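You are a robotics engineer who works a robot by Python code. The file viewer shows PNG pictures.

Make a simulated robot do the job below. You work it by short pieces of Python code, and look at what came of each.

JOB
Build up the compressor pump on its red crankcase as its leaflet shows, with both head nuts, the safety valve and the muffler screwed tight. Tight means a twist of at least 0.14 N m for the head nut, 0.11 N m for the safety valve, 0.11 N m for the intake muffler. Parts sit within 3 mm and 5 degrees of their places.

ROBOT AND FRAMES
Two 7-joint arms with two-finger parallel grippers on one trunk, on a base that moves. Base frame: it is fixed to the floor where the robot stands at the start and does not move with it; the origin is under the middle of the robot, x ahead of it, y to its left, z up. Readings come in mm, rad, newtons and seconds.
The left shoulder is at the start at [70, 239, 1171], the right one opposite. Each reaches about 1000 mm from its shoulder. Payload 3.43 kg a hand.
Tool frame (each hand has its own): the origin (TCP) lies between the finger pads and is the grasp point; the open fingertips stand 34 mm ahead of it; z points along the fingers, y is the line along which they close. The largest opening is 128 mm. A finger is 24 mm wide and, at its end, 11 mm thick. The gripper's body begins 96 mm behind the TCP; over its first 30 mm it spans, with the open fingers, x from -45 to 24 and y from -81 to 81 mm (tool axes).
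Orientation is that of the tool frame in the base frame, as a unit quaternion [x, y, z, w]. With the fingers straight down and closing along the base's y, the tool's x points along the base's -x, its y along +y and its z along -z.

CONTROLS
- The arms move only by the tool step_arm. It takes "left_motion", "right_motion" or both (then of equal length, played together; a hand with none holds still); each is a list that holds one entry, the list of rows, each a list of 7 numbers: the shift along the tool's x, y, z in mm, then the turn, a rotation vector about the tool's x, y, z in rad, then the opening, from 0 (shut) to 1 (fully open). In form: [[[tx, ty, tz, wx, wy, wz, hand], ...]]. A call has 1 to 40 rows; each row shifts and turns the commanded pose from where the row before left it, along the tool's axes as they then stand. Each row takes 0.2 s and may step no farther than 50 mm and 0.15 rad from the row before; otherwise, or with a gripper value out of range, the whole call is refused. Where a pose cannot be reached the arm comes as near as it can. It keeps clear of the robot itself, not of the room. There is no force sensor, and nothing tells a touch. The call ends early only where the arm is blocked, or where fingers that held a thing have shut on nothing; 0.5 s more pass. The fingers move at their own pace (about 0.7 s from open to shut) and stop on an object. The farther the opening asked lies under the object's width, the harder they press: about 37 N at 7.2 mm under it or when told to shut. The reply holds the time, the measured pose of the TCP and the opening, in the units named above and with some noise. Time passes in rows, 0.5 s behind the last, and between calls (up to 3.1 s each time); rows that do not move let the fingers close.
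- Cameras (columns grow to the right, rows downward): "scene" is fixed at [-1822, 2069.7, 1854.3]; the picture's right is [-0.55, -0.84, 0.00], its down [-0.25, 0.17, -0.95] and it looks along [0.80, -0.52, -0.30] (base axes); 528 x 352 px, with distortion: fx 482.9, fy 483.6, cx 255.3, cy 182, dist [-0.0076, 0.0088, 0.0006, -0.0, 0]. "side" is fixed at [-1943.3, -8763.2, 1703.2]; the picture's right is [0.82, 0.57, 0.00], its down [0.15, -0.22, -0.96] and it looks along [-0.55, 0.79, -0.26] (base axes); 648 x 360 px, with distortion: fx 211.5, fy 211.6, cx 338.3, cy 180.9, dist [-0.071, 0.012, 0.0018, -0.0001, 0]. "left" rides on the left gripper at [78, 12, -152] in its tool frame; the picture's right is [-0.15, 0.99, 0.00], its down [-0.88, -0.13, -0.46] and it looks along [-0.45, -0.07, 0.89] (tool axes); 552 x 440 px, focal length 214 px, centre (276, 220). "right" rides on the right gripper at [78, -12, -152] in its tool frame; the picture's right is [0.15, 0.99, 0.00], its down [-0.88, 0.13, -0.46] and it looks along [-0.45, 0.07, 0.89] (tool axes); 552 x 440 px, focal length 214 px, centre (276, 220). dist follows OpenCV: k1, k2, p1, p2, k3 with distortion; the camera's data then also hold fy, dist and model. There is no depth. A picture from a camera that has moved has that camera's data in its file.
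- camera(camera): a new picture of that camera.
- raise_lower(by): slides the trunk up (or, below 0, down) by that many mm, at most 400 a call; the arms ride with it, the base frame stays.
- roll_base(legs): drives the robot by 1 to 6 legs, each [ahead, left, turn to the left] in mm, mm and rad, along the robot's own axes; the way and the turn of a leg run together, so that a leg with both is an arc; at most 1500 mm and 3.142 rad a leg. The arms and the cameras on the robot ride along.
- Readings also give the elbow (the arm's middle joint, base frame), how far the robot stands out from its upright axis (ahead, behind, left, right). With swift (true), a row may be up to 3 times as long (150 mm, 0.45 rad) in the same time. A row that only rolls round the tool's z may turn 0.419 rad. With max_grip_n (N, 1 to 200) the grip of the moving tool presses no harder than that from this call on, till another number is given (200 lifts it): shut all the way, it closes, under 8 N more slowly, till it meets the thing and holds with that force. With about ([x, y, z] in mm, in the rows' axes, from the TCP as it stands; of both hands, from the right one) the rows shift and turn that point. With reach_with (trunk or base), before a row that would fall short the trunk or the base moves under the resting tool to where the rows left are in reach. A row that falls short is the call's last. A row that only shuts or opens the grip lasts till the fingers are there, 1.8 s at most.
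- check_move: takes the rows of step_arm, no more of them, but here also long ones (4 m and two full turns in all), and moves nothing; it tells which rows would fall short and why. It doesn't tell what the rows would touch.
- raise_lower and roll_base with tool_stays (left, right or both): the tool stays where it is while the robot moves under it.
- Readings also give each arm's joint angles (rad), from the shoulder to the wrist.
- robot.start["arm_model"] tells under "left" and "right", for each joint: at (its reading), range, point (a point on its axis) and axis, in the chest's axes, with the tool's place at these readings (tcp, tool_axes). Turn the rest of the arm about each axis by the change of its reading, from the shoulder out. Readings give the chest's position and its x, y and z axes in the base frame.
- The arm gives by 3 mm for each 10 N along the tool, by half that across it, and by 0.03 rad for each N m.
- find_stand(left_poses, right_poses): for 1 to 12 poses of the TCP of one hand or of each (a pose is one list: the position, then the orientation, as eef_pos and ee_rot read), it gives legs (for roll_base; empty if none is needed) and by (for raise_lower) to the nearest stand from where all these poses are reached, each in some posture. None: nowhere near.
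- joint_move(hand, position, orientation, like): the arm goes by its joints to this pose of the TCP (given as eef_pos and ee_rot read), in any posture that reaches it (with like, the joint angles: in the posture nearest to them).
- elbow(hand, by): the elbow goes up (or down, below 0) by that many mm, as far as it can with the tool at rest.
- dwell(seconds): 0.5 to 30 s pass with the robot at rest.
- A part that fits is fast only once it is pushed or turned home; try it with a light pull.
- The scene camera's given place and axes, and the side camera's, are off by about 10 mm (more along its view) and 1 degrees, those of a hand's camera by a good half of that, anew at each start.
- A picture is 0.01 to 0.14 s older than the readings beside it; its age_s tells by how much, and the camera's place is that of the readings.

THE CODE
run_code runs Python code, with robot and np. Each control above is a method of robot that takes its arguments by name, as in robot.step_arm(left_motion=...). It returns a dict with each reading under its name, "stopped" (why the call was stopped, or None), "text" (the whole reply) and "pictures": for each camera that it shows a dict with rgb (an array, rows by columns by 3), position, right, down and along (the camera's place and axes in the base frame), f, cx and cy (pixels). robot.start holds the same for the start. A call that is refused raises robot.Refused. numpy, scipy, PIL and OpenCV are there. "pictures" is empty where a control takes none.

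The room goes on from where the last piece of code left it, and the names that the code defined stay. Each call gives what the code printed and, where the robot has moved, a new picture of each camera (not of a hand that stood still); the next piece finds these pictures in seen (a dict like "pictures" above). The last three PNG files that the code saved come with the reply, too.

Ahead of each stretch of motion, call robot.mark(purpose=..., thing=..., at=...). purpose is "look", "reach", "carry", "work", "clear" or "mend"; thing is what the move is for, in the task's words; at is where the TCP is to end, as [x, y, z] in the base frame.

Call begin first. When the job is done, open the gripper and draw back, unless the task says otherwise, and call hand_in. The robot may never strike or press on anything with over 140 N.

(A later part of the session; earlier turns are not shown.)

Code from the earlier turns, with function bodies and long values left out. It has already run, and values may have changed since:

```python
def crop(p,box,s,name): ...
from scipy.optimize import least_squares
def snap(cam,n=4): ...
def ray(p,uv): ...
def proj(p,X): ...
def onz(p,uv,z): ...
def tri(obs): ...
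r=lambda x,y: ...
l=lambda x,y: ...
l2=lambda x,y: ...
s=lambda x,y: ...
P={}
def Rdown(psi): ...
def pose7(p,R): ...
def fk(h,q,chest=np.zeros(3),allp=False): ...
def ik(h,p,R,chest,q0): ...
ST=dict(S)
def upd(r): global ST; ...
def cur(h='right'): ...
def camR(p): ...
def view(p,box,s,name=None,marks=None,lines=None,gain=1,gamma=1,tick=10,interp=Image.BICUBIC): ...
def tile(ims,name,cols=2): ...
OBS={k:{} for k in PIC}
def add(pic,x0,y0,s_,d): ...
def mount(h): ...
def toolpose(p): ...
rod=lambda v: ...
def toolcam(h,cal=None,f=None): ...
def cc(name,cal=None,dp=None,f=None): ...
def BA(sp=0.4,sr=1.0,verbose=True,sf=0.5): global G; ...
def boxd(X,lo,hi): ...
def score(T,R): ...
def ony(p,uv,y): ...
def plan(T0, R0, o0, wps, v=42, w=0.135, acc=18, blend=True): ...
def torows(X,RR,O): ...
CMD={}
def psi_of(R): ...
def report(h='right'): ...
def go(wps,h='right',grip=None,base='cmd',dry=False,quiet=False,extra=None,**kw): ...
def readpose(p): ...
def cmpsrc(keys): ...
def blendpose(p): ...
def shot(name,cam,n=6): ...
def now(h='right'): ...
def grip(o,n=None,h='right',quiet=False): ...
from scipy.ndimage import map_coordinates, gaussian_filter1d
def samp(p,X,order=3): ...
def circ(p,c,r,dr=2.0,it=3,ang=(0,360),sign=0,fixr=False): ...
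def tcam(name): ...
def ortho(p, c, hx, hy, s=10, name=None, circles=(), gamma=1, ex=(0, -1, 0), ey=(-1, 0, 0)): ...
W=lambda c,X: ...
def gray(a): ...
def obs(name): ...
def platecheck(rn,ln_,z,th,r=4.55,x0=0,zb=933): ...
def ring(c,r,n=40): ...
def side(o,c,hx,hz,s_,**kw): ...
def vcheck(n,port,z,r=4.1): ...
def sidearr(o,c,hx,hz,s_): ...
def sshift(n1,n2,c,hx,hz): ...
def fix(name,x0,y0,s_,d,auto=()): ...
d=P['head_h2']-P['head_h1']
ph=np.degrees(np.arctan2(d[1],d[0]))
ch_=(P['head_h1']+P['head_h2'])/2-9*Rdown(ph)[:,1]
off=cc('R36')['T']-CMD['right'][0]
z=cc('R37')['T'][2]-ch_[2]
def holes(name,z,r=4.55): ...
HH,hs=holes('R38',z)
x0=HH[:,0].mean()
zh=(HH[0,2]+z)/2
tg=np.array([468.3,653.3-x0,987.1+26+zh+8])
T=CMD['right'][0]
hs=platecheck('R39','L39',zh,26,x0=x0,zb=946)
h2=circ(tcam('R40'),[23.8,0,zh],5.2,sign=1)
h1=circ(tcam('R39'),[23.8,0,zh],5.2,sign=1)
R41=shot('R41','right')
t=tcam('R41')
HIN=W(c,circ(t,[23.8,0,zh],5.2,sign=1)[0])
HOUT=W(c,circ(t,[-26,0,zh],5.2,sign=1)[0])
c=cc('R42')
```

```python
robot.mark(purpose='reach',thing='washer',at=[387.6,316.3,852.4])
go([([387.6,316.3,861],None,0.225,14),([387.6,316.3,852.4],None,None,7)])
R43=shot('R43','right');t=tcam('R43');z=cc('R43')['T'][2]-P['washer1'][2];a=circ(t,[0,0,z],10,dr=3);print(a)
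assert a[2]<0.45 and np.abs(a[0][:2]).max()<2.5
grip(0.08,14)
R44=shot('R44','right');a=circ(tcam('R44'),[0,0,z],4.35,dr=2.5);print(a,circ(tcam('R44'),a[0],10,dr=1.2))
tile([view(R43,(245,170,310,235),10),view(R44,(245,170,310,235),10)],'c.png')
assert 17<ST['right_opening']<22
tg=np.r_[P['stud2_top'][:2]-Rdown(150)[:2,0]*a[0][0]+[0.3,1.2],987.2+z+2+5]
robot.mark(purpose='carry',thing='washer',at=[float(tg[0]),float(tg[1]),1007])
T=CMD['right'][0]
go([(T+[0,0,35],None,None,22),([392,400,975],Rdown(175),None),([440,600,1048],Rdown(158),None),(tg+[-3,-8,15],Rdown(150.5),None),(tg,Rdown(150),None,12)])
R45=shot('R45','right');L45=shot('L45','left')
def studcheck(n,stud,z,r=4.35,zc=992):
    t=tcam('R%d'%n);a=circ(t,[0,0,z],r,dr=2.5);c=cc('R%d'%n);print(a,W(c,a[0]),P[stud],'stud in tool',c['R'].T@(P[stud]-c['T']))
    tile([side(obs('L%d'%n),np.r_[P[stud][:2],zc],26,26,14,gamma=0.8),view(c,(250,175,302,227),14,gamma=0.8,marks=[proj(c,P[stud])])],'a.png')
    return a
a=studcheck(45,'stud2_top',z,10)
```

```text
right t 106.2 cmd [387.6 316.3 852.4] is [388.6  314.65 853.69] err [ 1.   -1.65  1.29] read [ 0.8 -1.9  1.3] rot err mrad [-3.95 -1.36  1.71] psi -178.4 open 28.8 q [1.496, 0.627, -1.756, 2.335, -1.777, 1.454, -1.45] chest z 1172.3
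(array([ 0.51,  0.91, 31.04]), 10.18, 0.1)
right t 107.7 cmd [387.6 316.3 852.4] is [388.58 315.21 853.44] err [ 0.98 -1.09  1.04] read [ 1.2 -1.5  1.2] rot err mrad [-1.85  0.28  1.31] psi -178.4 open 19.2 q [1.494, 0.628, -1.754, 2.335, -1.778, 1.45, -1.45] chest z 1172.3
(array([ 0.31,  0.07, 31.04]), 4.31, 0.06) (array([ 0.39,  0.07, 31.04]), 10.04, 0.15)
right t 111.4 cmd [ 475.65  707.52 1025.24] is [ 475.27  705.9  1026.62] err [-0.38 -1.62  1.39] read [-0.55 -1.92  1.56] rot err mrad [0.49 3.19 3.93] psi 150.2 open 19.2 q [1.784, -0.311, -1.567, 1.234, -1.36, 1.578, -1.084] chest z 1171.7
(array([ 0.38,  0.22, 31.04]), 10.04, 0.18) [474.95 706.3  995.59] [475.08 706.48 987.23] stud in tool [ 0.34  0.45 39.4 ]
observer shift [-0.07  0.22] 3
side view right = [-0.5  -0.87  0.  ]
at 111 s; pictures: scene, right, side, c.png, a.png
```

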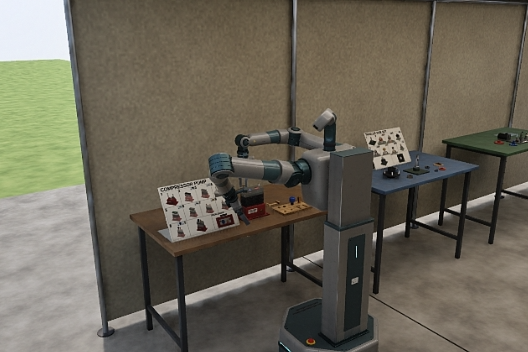

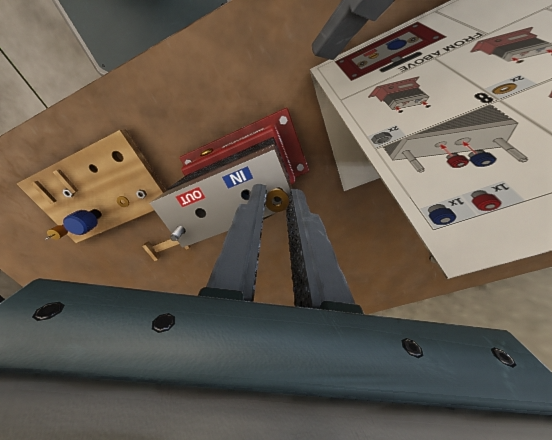

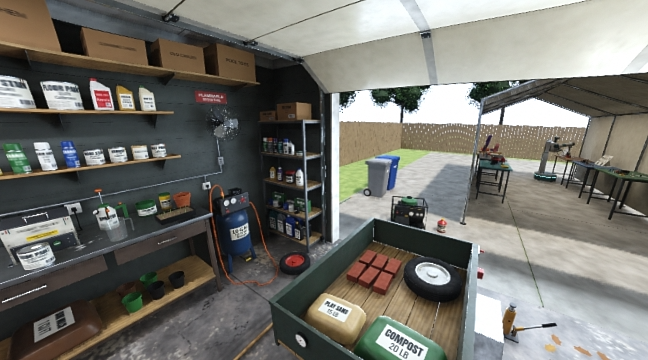

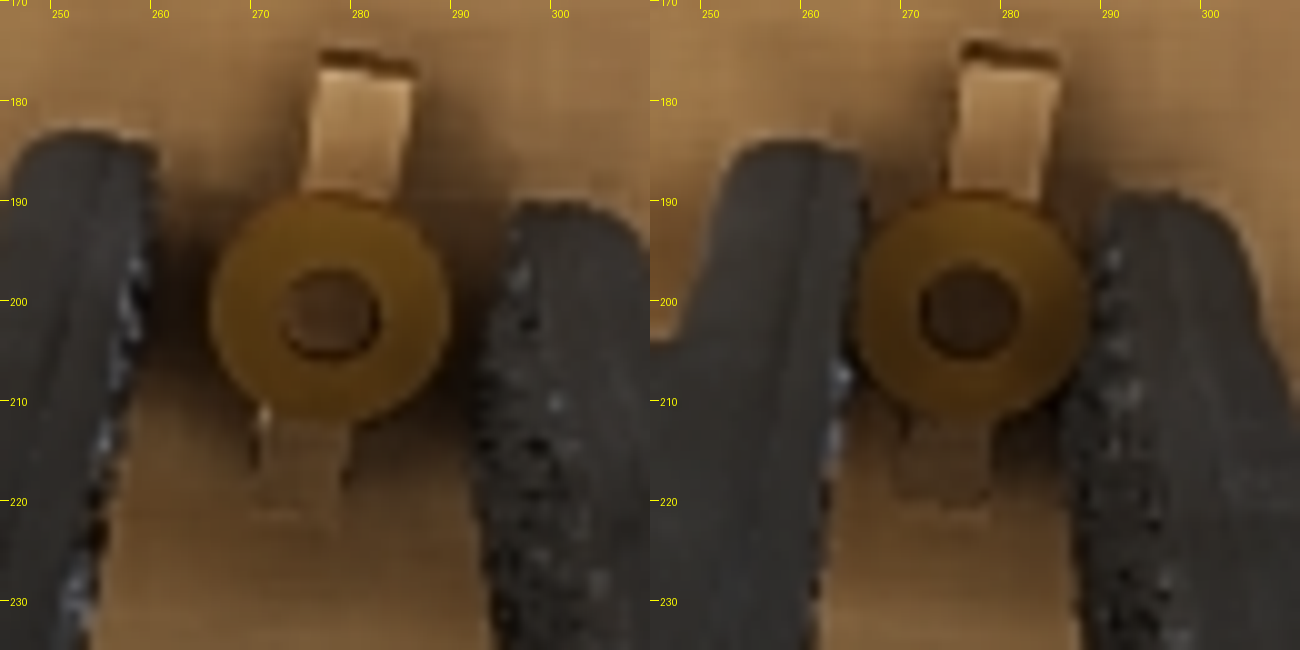

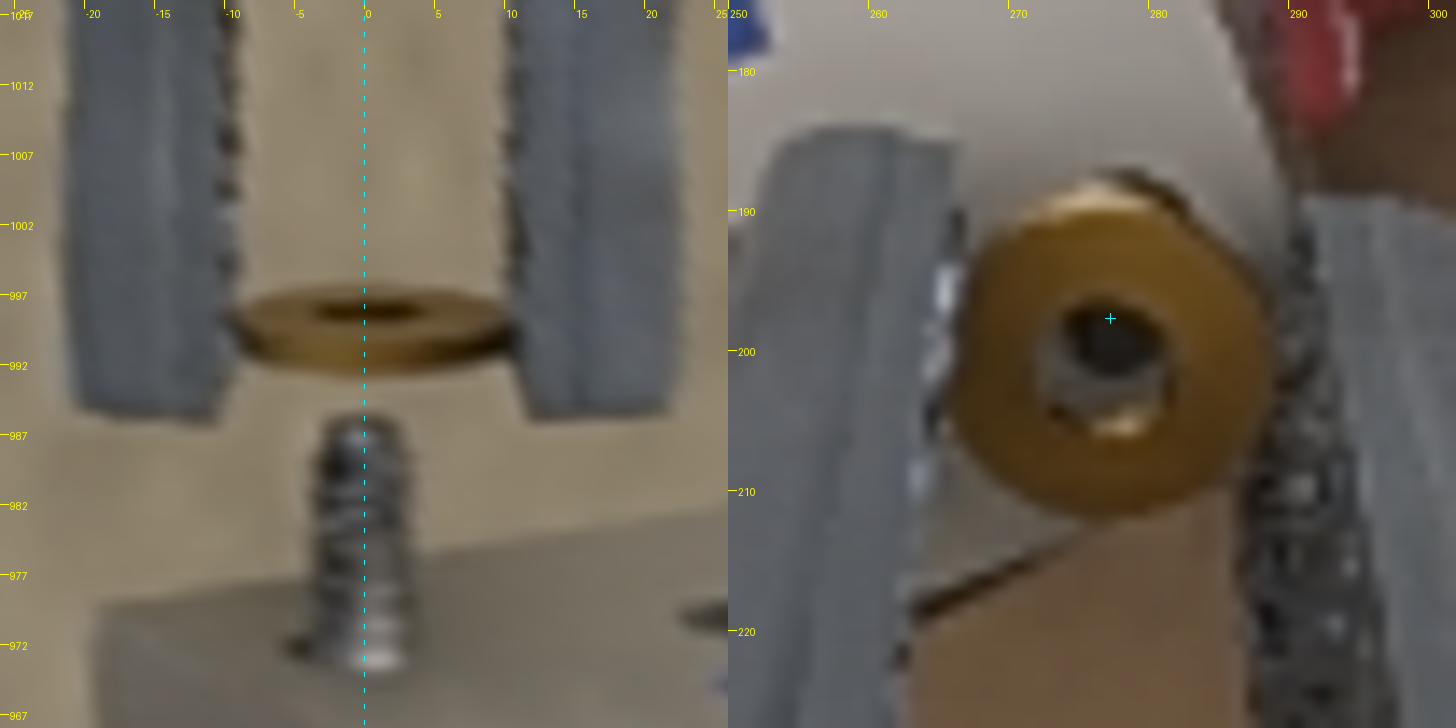

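```python
T=CMD['right'][0]+[0.55,0.55,0]
go([(np.r_[T[:2],1021],None,None,3),(np.r_[T[:2],1006.5],None,None,3.5)])
R46=shot('R46','right');L46=shot('L46','left');a=studcheck(46,'stud2_top',z,10,985)
```

```text
right t 113.4 cmd [ 476.2   708.07 1006.5 ] is [ 476.    707.01 1008.05] err [-0.2  -1.06  1.55] read [-0.4  -1.27  1.1 ] rot err mrad [0.48 0.08 3.3 ] psi 150.2 open 19.2 q [1.758, -0.311, -1.588, 1.244, -1.381, 1.553, -1.077] chest z 1171.7
(array([ 0.69, -0.17, 31.04]), 10.37, 0.32) [475.32 707.22 977.01] [475.08 706.48 987.23] stud in tool [ 0.53 -0.93 20.82]
observer shift [-0.05  0.3 ] 3
side view right = [-0.5  -0.87  0.  ]
at 113 s; pictures: scene, right, side, a.png
```

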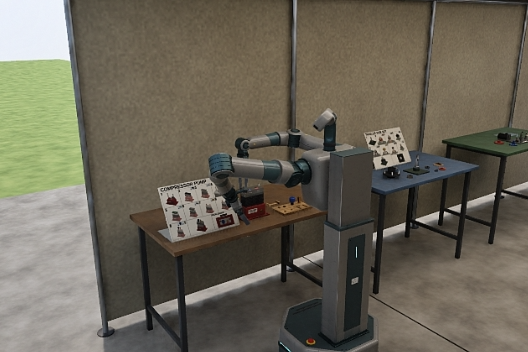

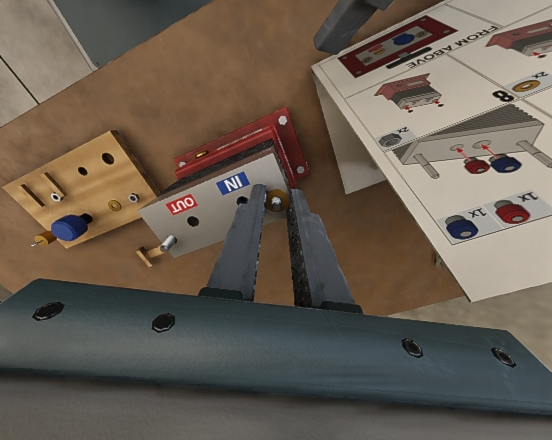

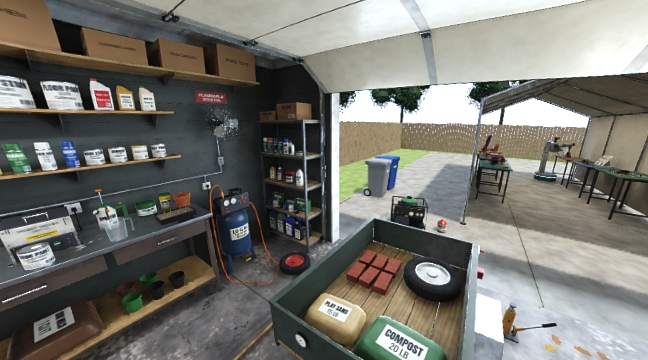

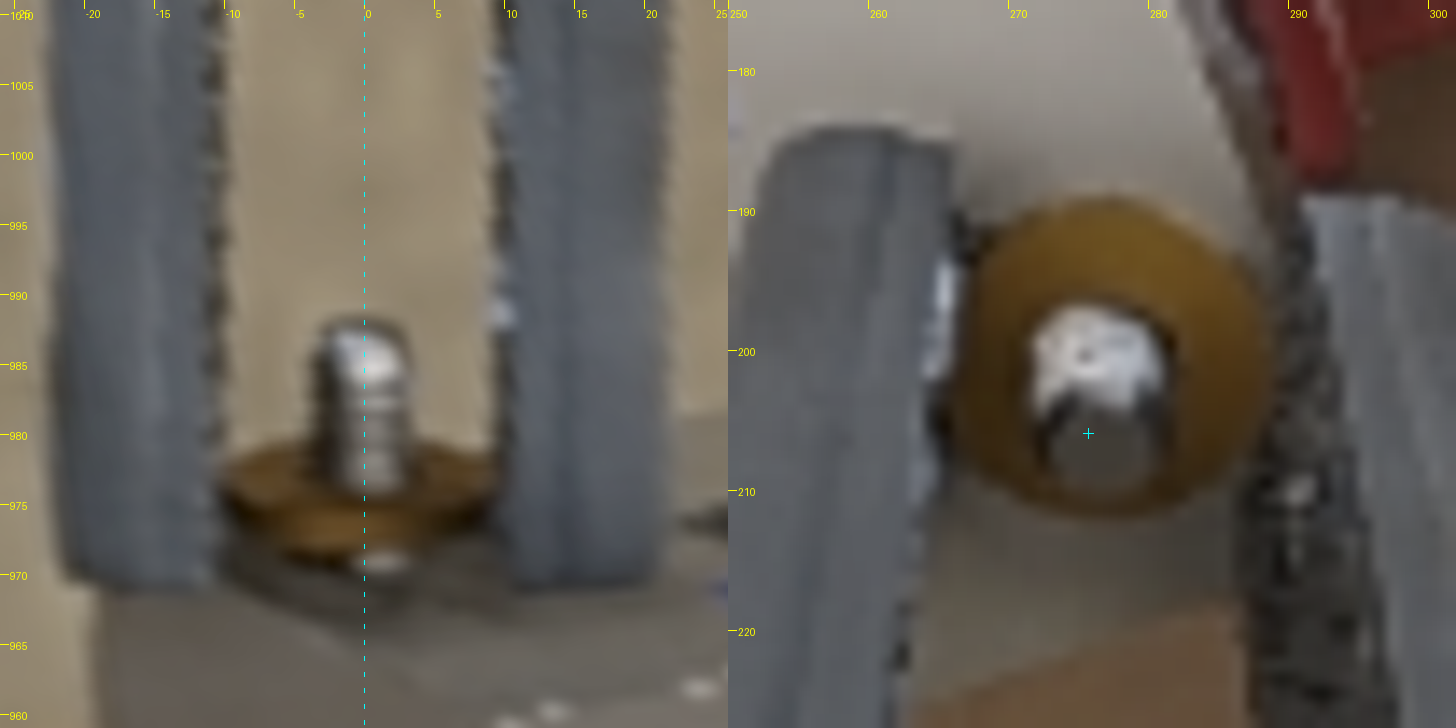

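```python
robot.mark(purpose='clear',thing='washer',at=[476,708,1040])
grip(0.22,quiet=True)
T=CMD['right'][0]
go([(np.r_[T[:2],1030],None,None,25),([473,698,1043],None,None)],quiet=True)
robot.mark(purpose='reach',thing='second washer',at=[449,429,848])
go([([452,545,1040],Rdown(142),None),([449,440,940],Rdown(136),None),([449.2,429.8,872],Rdown(135),0.23)])
R47=shot('R47','right');L47=shot('L47','left')
c=cc('R47');a=circ(c,P['washer2'],10,dr=2.5);print(a,P['washer2'],a[0]-c['T'])
view(c,(130,60,430,300),4.5,'a.png',gamma=0.8,marks=[proj(c,P[n]) for n in P])
side(obs('L47'),[468,652,975],80,30,8,gamma=0.7).save('b.png')
```

```text
right t 117.9 cmd [449.2 429.8 872. ] is [447.67 427.51 871.36] err [-1.53 -2.29 -0.64] read [-1.9 -3.1 -0.7] rot err mrad [-2.53  3.81  5.92] psi 135.3 open 28.3 q [1.593, 0.335, -1.773, 2.033, -1.641, 1.388, -0.667] chest z 1170.4
(array([449.13, 427.84, 815.53]), 10.31, 0.08) [448.87 428.43 815.53] [  1.45   0.33 -55.82]
observer shift [0.06 0.35] 3
side view right = [-0.63 -0.78  0.  ]
at 118 s; pictures: scene, right, side, a.png, b.png
```

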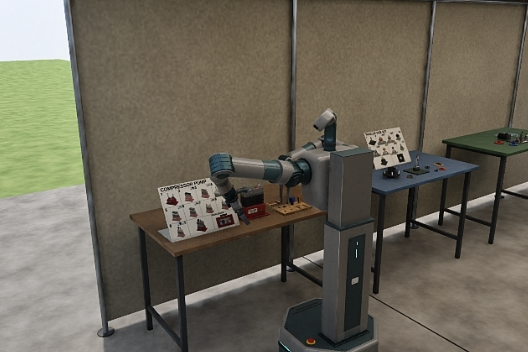

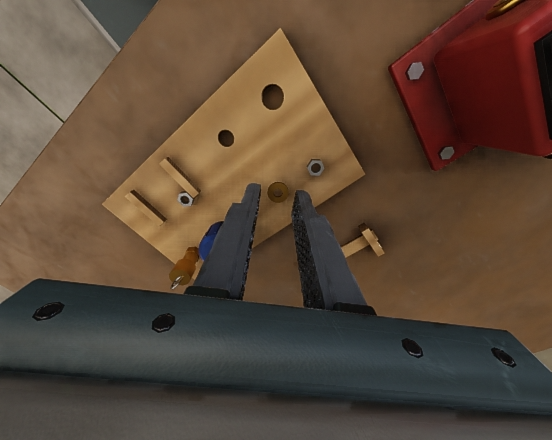

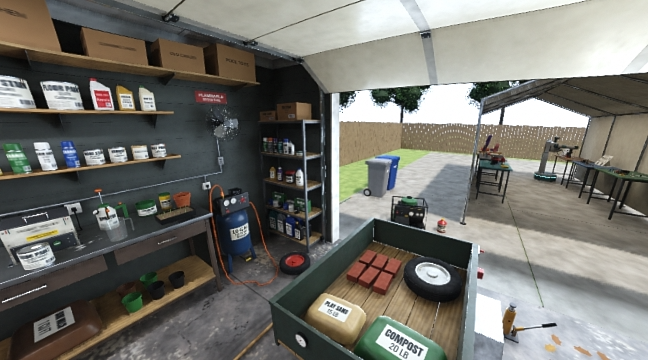

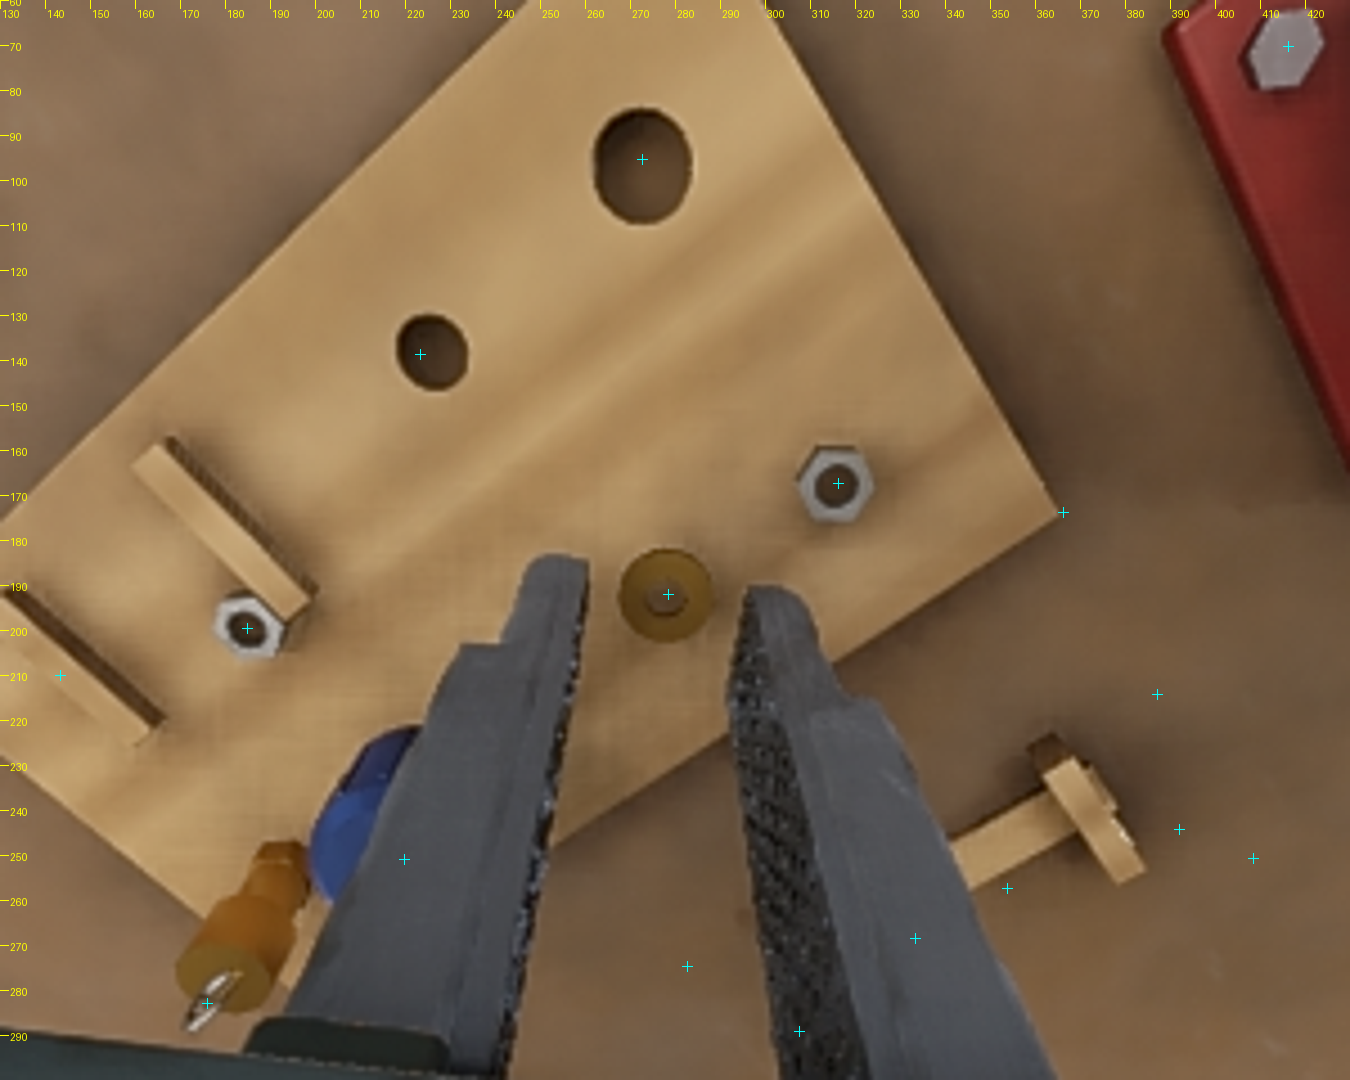

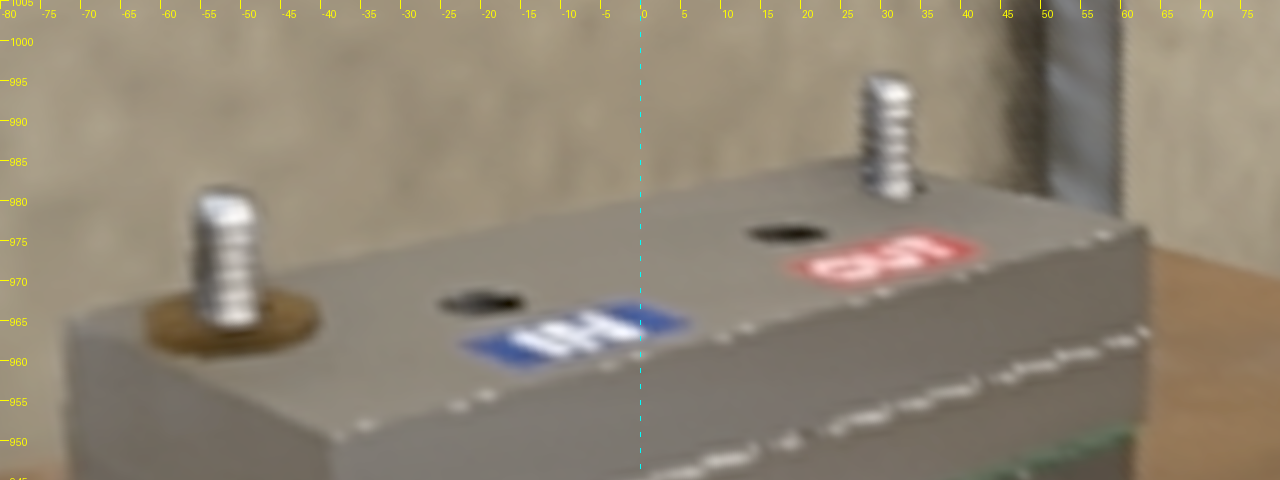

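```python
robot.mark(purpose='reach',thing='second washer',at=[450.6,430.1,848])
go([([450.6,430.1,855],None,0.215,10),([450.6,430.1,848],None,None,4)])
R48=shot('R48','right');t=tcam('R48');z=cc('R48')['T'][2]-815.9;a=circ(t,[0,0,z],10,dr=3);print(a)
assert a[2]<0.45 and np.abs(a[0][:2]).max()<2.5
grip(0.08,14)
R49=shot('R49','right');a=circ(tcam('R49'),[0,0,z],10,dr=2.5);print(a,circ(tcam('R49'),a[0],4.35,dr=1.2))
tile([view(R48,(245,170,310,235),10,gamma=0.8),view(R49,(245,170,310,235),10,gamma=0.8)],'c.png')
```

```text
right t 118.9 cmd [450.6 430.1 848. ] is [450.25 429.16 850.71] err [-0.35 -0.94  2.71] read [-0.5 -0.9  2.9] rot err mrad [-2.3   3.59  5.86] psi 135.3 open 28.3 q [1.559, 0.33, -1.796, 2.012, -1.681, 1.37, -0.674] chest z 1170.4
(array([ 0.23, -1.26, 34.81]), 10.29, 0.18)
right t 120.4 cmd [450.6 430.1 848. ] is [450.45 429.47 850.62] err [-0.15 -0.63  2.62] read [-0.3 -0.6  2.8] rot err mrad [-0.96  1.13  2.75] psi 135.2 open 19.0 q [1.557, 0.33, -1.794, 2.012, -1.684, 1.37, -0.67] chest z 1170.3
(array([-0.02,  0.05, 34.81]), 10.42, 0.25) (array([-0.46,  0.15, 34.81]), 4.36, 0.1)
at 120 s; pictures: scene, right, side, c.png
```

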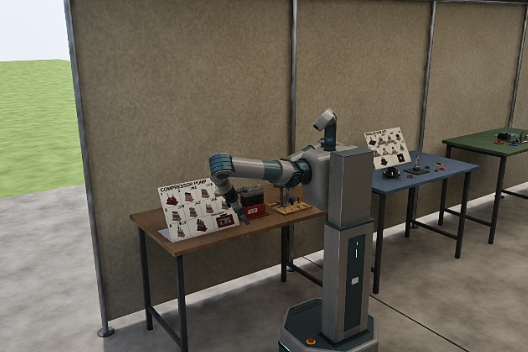

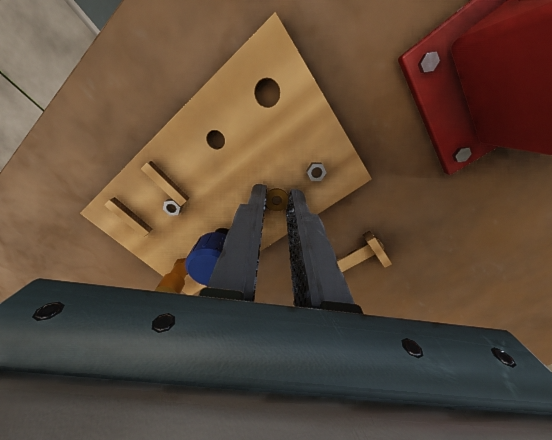

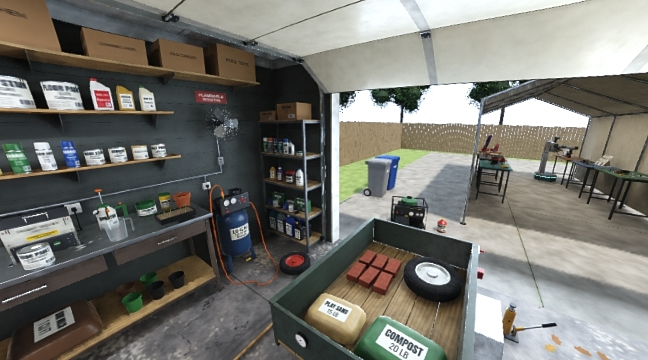

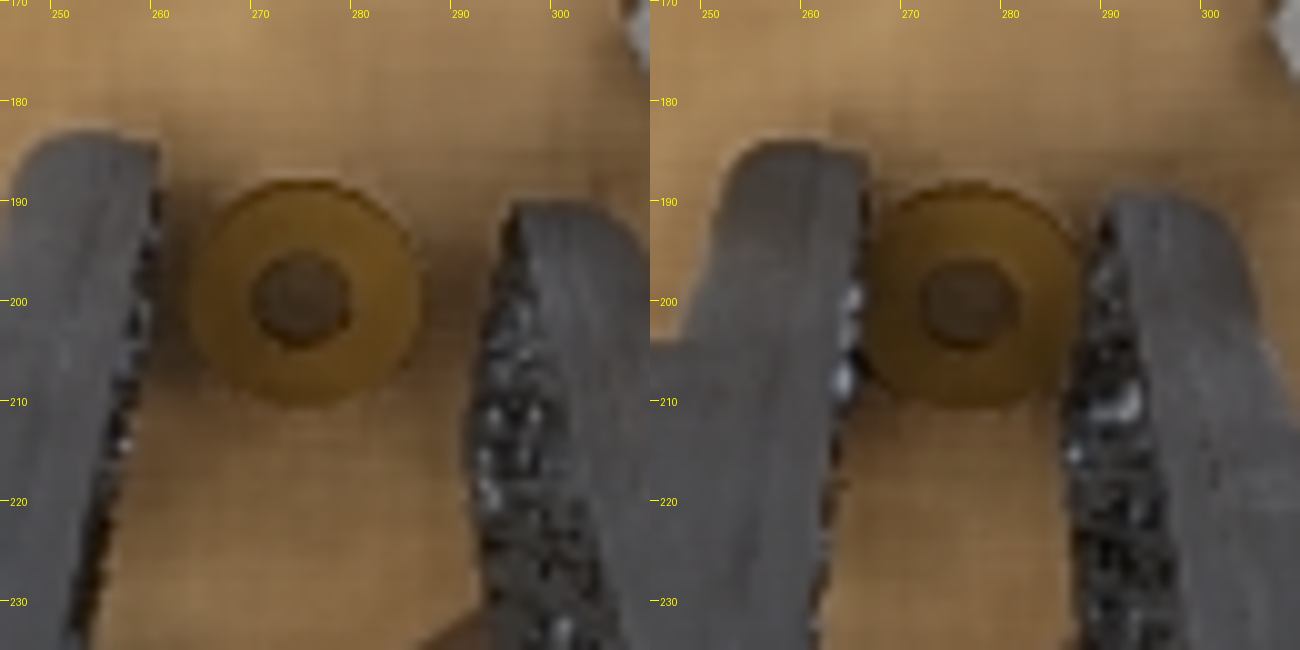

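```python
z=34.0
tg=np.r_[P['stud_top'][:2]+[0.3,1.6],987.2+z+2+4]
robot.mark(purpose='carry',thing='second washer',at=[float(tg[0]),float(tg[1]),1008])
T=CMD['right'][0]
go([(T+[0,0,25],None,None,12)])
R50=shot('R50','right');a=circ(tcam('R50'),[0,0,z],10,dr=2.5);print(a)
assert 17<ST['right_opening']<22 and np.abs(a[0][:2]).max()<1.5
go([([452,450,960],None,None),([462,520,1040],None,None),(tg+[-2,-8,14],None,None),(tg,None,None,12)])
R51=shot('R51','right');L51=shot('L51','left');a=studcheck(51,'stud_top',z,10)
```

```text
right t 121.6 cmd [450.6 430.1 873. ] is [450.89 429.08 872.63] err [ 0.29 -1.02 -0.37] read [ 0.5 -1.3 -0.4] rot err mrad [-1.43  1.22  2.67] psi 135.2 open 19.0 q [1.588, 0.335, -1.766, 2.026, -1.641, 1.393, -0.67] chest z 1169.8
(array([ 0.02,  0.14, 34.  ]), 10.13, 0.19)
right t 124.0 cmd [ 478.38  599.7  1027.2 ] is [ 477.92  598.54 1027.77] err [-0.46 -1.16  0.57] read [-0.48 -1.4   0.4 ] rot err mrad [-1.07  1.63  2.91] psi 135.2 open 19.0 q [1.803, -0.047, -1.59, 1.573, -1.34, 1.539, -0.75] chest z 1170.9
(array([ 0.15,  0.56, 34.  ]), 10.48, 0.37) [478.16 599.   993.77] [478.08 598.1  987.13] stud in tool [-0.44 -0.12 40.64]
observer shift [-0.05  0.19] 3
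side view right = [-0.7  -0.71  0.  ]
at 124 s; pictures: scene, right, side, a.png
```

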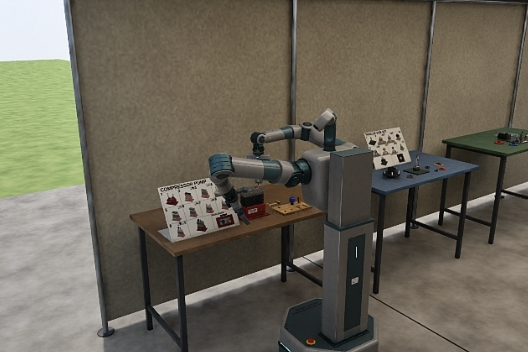

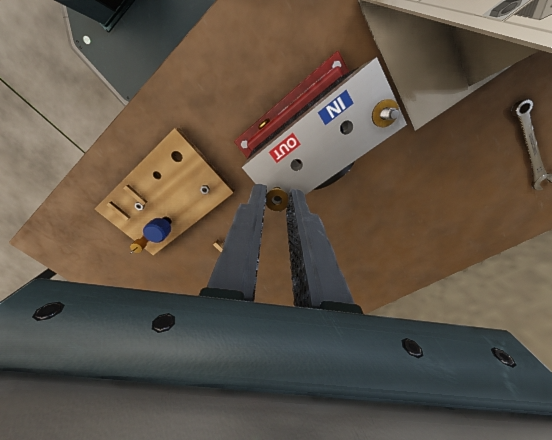

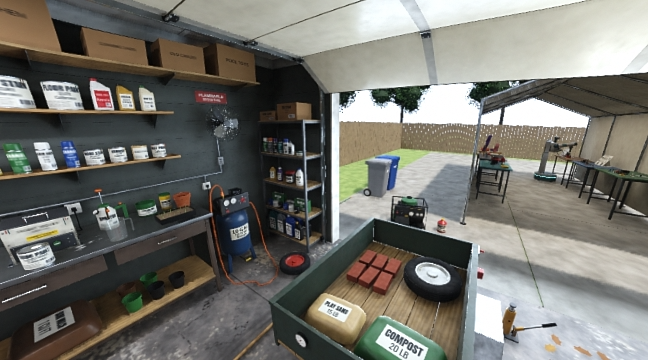

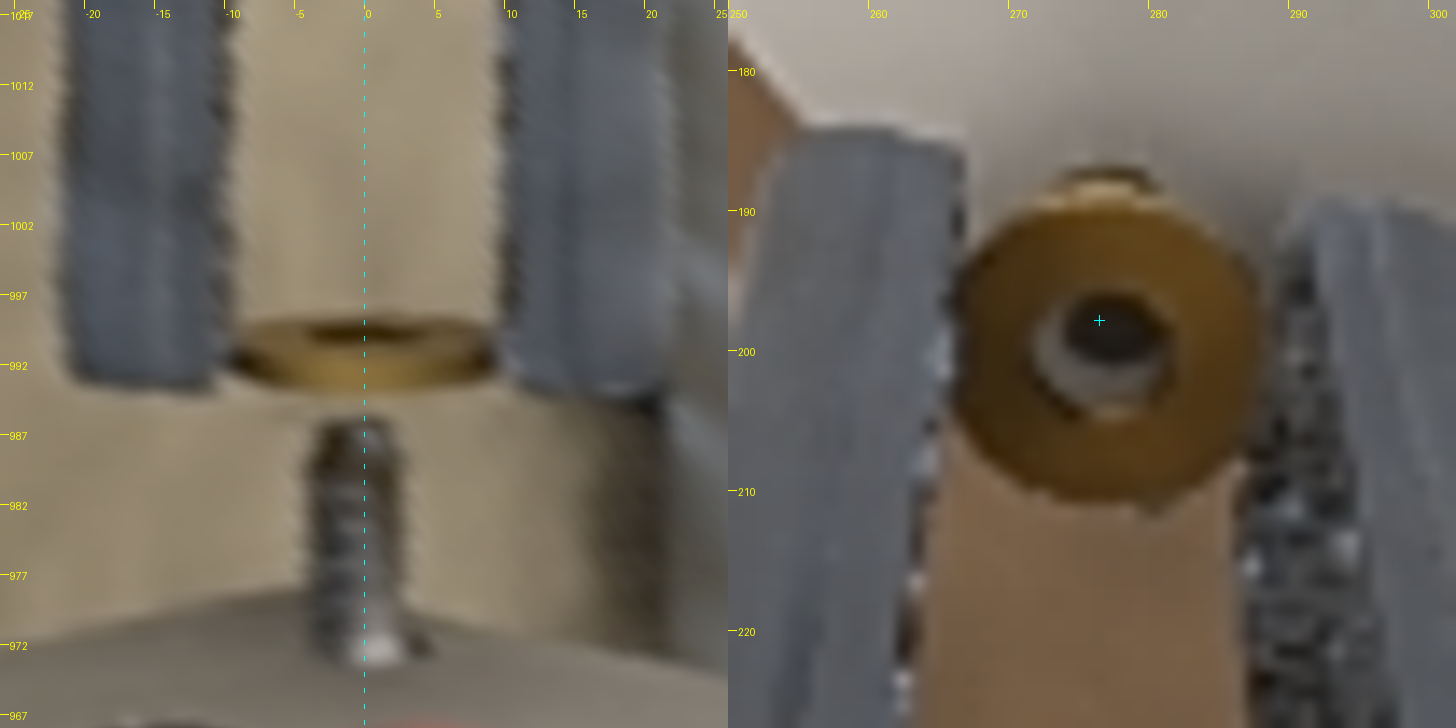

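```python
T=CMD['right'][0]+[0.5,0.5,0]
go([(np.r_[T[:2],1024],None,None,3),(np.r_[T[:2],1008],None,None,3.5)])
R52=shot('R52','right');L52=shot('L52','left');a=studcheck(52,'stud_top',z,10,985)
def hexfit(p,c,af=13.,dr=2.2,fixaf=False):
    c=np.array(c,float);th=np.radians(np.arange(0,360,5));D=np.c_[np.cos(th),np.sin(th),0*th]
    rs=np.linspace(af*0.53-dr*0.6,af*0.53+dr,41);I=samp(p,c+D[:,None]*rs[None,:,None]);g=gaussian_filter1d(np.linalg.norm(np.gradient(I,axis=1),axis=2),1.5,axis=1)
    E=c+D*rs[g.argmax(1)][:,None];best=None
    for a0 in(0,15,30,45):
        def f(x):
            n=np.radians(x[2]+60*np.arange(6));return ((E[:,:2]-x[:2])@np.array([np.cos(n),np.sin(n)])).max(1)-(af if fixaf else x[3])/2
        s2=least_squares(f,[c[0],c[1],a0,af],loss='cauchy',f_scale=0.15)
        if best is None or s2.cost<best.cost: best=s2
    x=best.x;return np.r_[x[:2],c[2]],round(x[2]%60,1),round(x[3],2),round(float(np.median(abs(best.fun))),2)
ims=[]
for n in('nut2','nut1'):
    for k in('R29','R47','R49'):
        print(n,k,hexfit(cc(k),P[n]));ims.append(ortho(cc(k),P[n],30,30,7))
tile(ims,'b.png',3)
```

```text
right t 125.6 cmd [ 478.88  600.2  1008.  ] is [ 477.65  599.36 1008.82] err [-1.23 -0.84  0.82] read [-1.58 -1.2   0.6 ] rot err mrad [-0.84  1.53  3.23] psi 135.2 open 19.0 q [1.778, -0.045, -1.609, 1.585, -1.367, 1.518, -0.744] chest z 1170.9
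(array([ 0.17,  0.15, 34.  ]), 10.22, 0.1) [477.58 599.56 974.82] [478.08 598.1  987.13] stud in tool [-1.21 -0.55 21.69]
observer shift [0.02 0.15] 3
side view right = [-0.7  -0.71  0.  ]
nut2 R29 (array([448.5 , 469.04, 819.58]), np.float64(22.8), np.float64(13.34), 0.06)
nut2 R47 (array([448.7 , 468.5 , 819.58]), np.float64(21.9), np.float64(13.18), 0.09)
nut2 R49 (array([448.92, 469.12, 819.58]), np.float64(23.8), np.float64(13.31), 0.05)
nut1 R29 (array([402.79, 354.35, 820.08]), np.float64(29.7), np.float64(13.05), 0.1)
nut1 R47 (array([402.9 , 353.89, 820.08]), np.float64(31.9), np.float64(12.77), 0.18)
nut1 R49 (array([402.82, 353.75, 820.08]), np.float64(30.1), np.float64(13.15), 0.09)
at 126 s; pictures: scene, right, side, a.png, b.png
```

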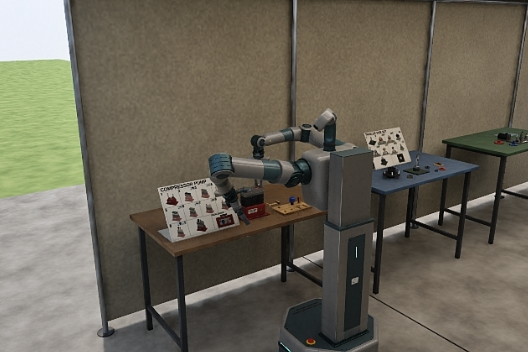

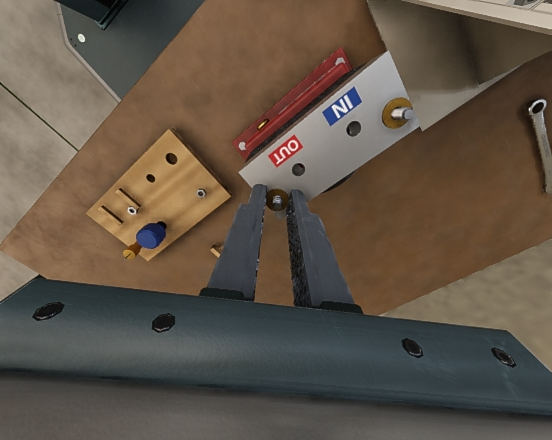

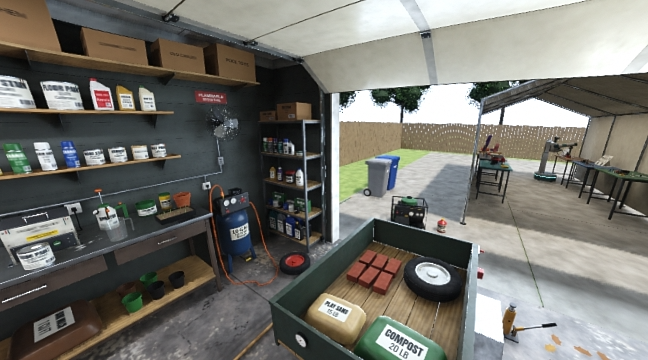

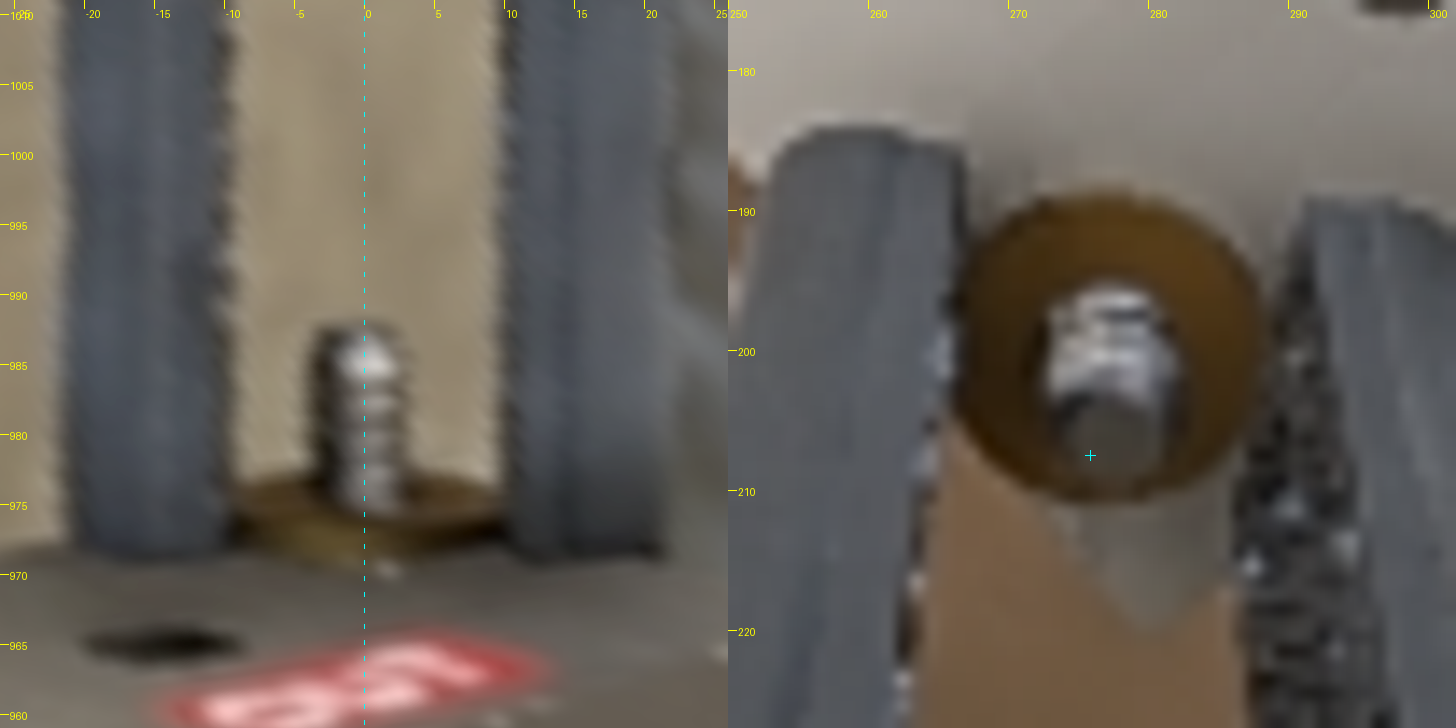

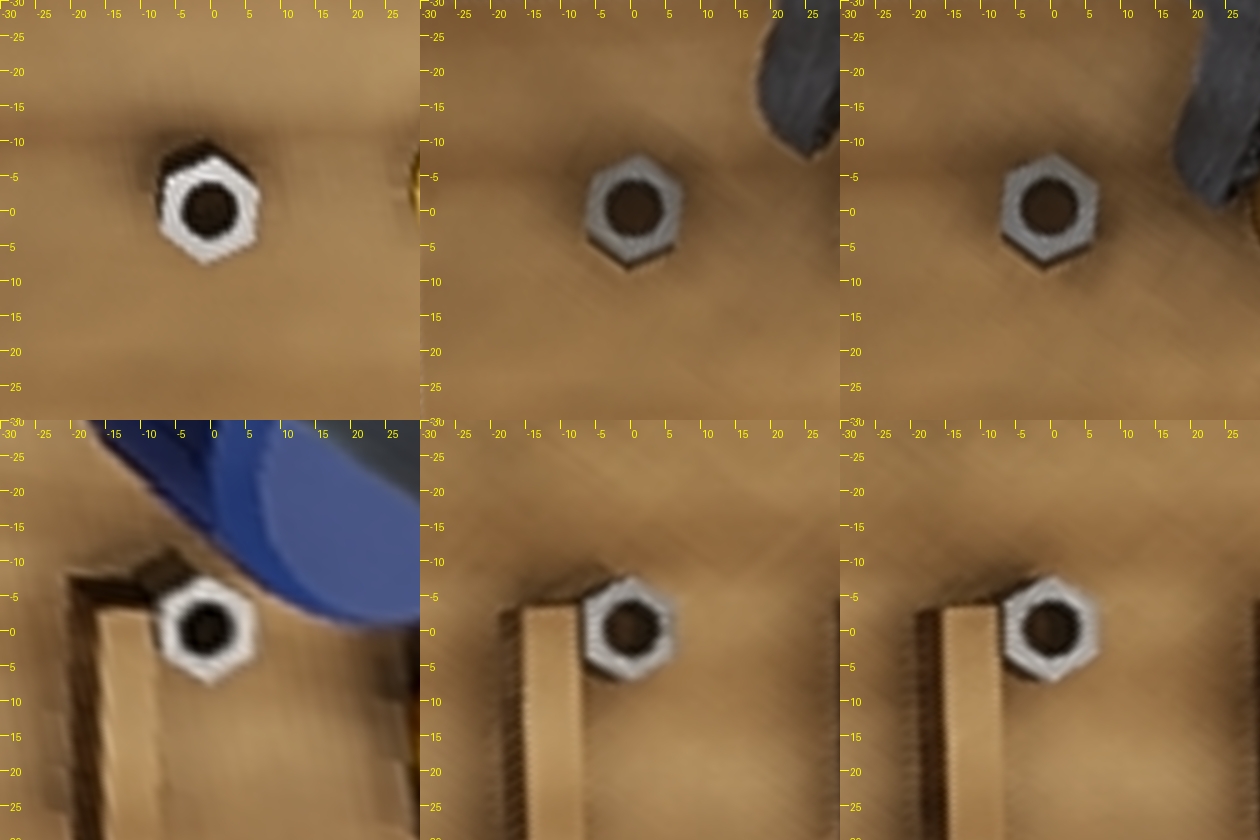

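```python
robot.mark(purpose='clear',thing='second washer',at=[479,600,1035])
grip(0.22,quiet=True)
T=CMD['right'][0]
go([(np.r_[T[:2],1028],None,None,25),([476,590,1036],None,None)],quiet=True)
robot.mark(purpose='reach',thing='head nut',at=[449,470,851])
go([([458,520,1020],Rdown(148),None),([449.5,474,935],Rdown(169),0.2),([449.3,470.3,872],Rdown(172.6),0.2)])
R53=shot('R53','right');L53=shot('L53','left')
c=cc('R53');a=hexfit(c,np.r_[circ(c,P['nut2']+[0,0,0.6],4,dr=2.5,sign=1)[0]]);print(a,a[0]-c['T'])
view(c,(130,60,430,300),4.5,'a.png',gamma=0.8,marks=[proj(c,P[n]) for n in P])
side(obs('L53'),[468,652,975],80,30,8,gamma=0.7).save('b.png')
```

```text
right t 129.5 cmd [449.3 470.3 872. ] is [448.18 465.82 873.38] err [-1.12 -4.48  1.38] read [-1.4 -4.9  1.4] rot err mrad [0.42 2.61 0.6 ] psi 172.6 open 25.0 q [1.569, 0.25, -1.737, 1.969, -1.639, 1.417, -1.295] chest z 1170.6
(array([448.16, 468.75, 820.18]), np.float64(22.6), np.float64(13.05), 0.1) [ -0.02   2.93 -53.2 ]
observer shift [0.03 0.33] 3
side view right = [-0.63 -0.78  0.  ]
at 129 s; pictures: scene, right, side, a.png, b.png
```

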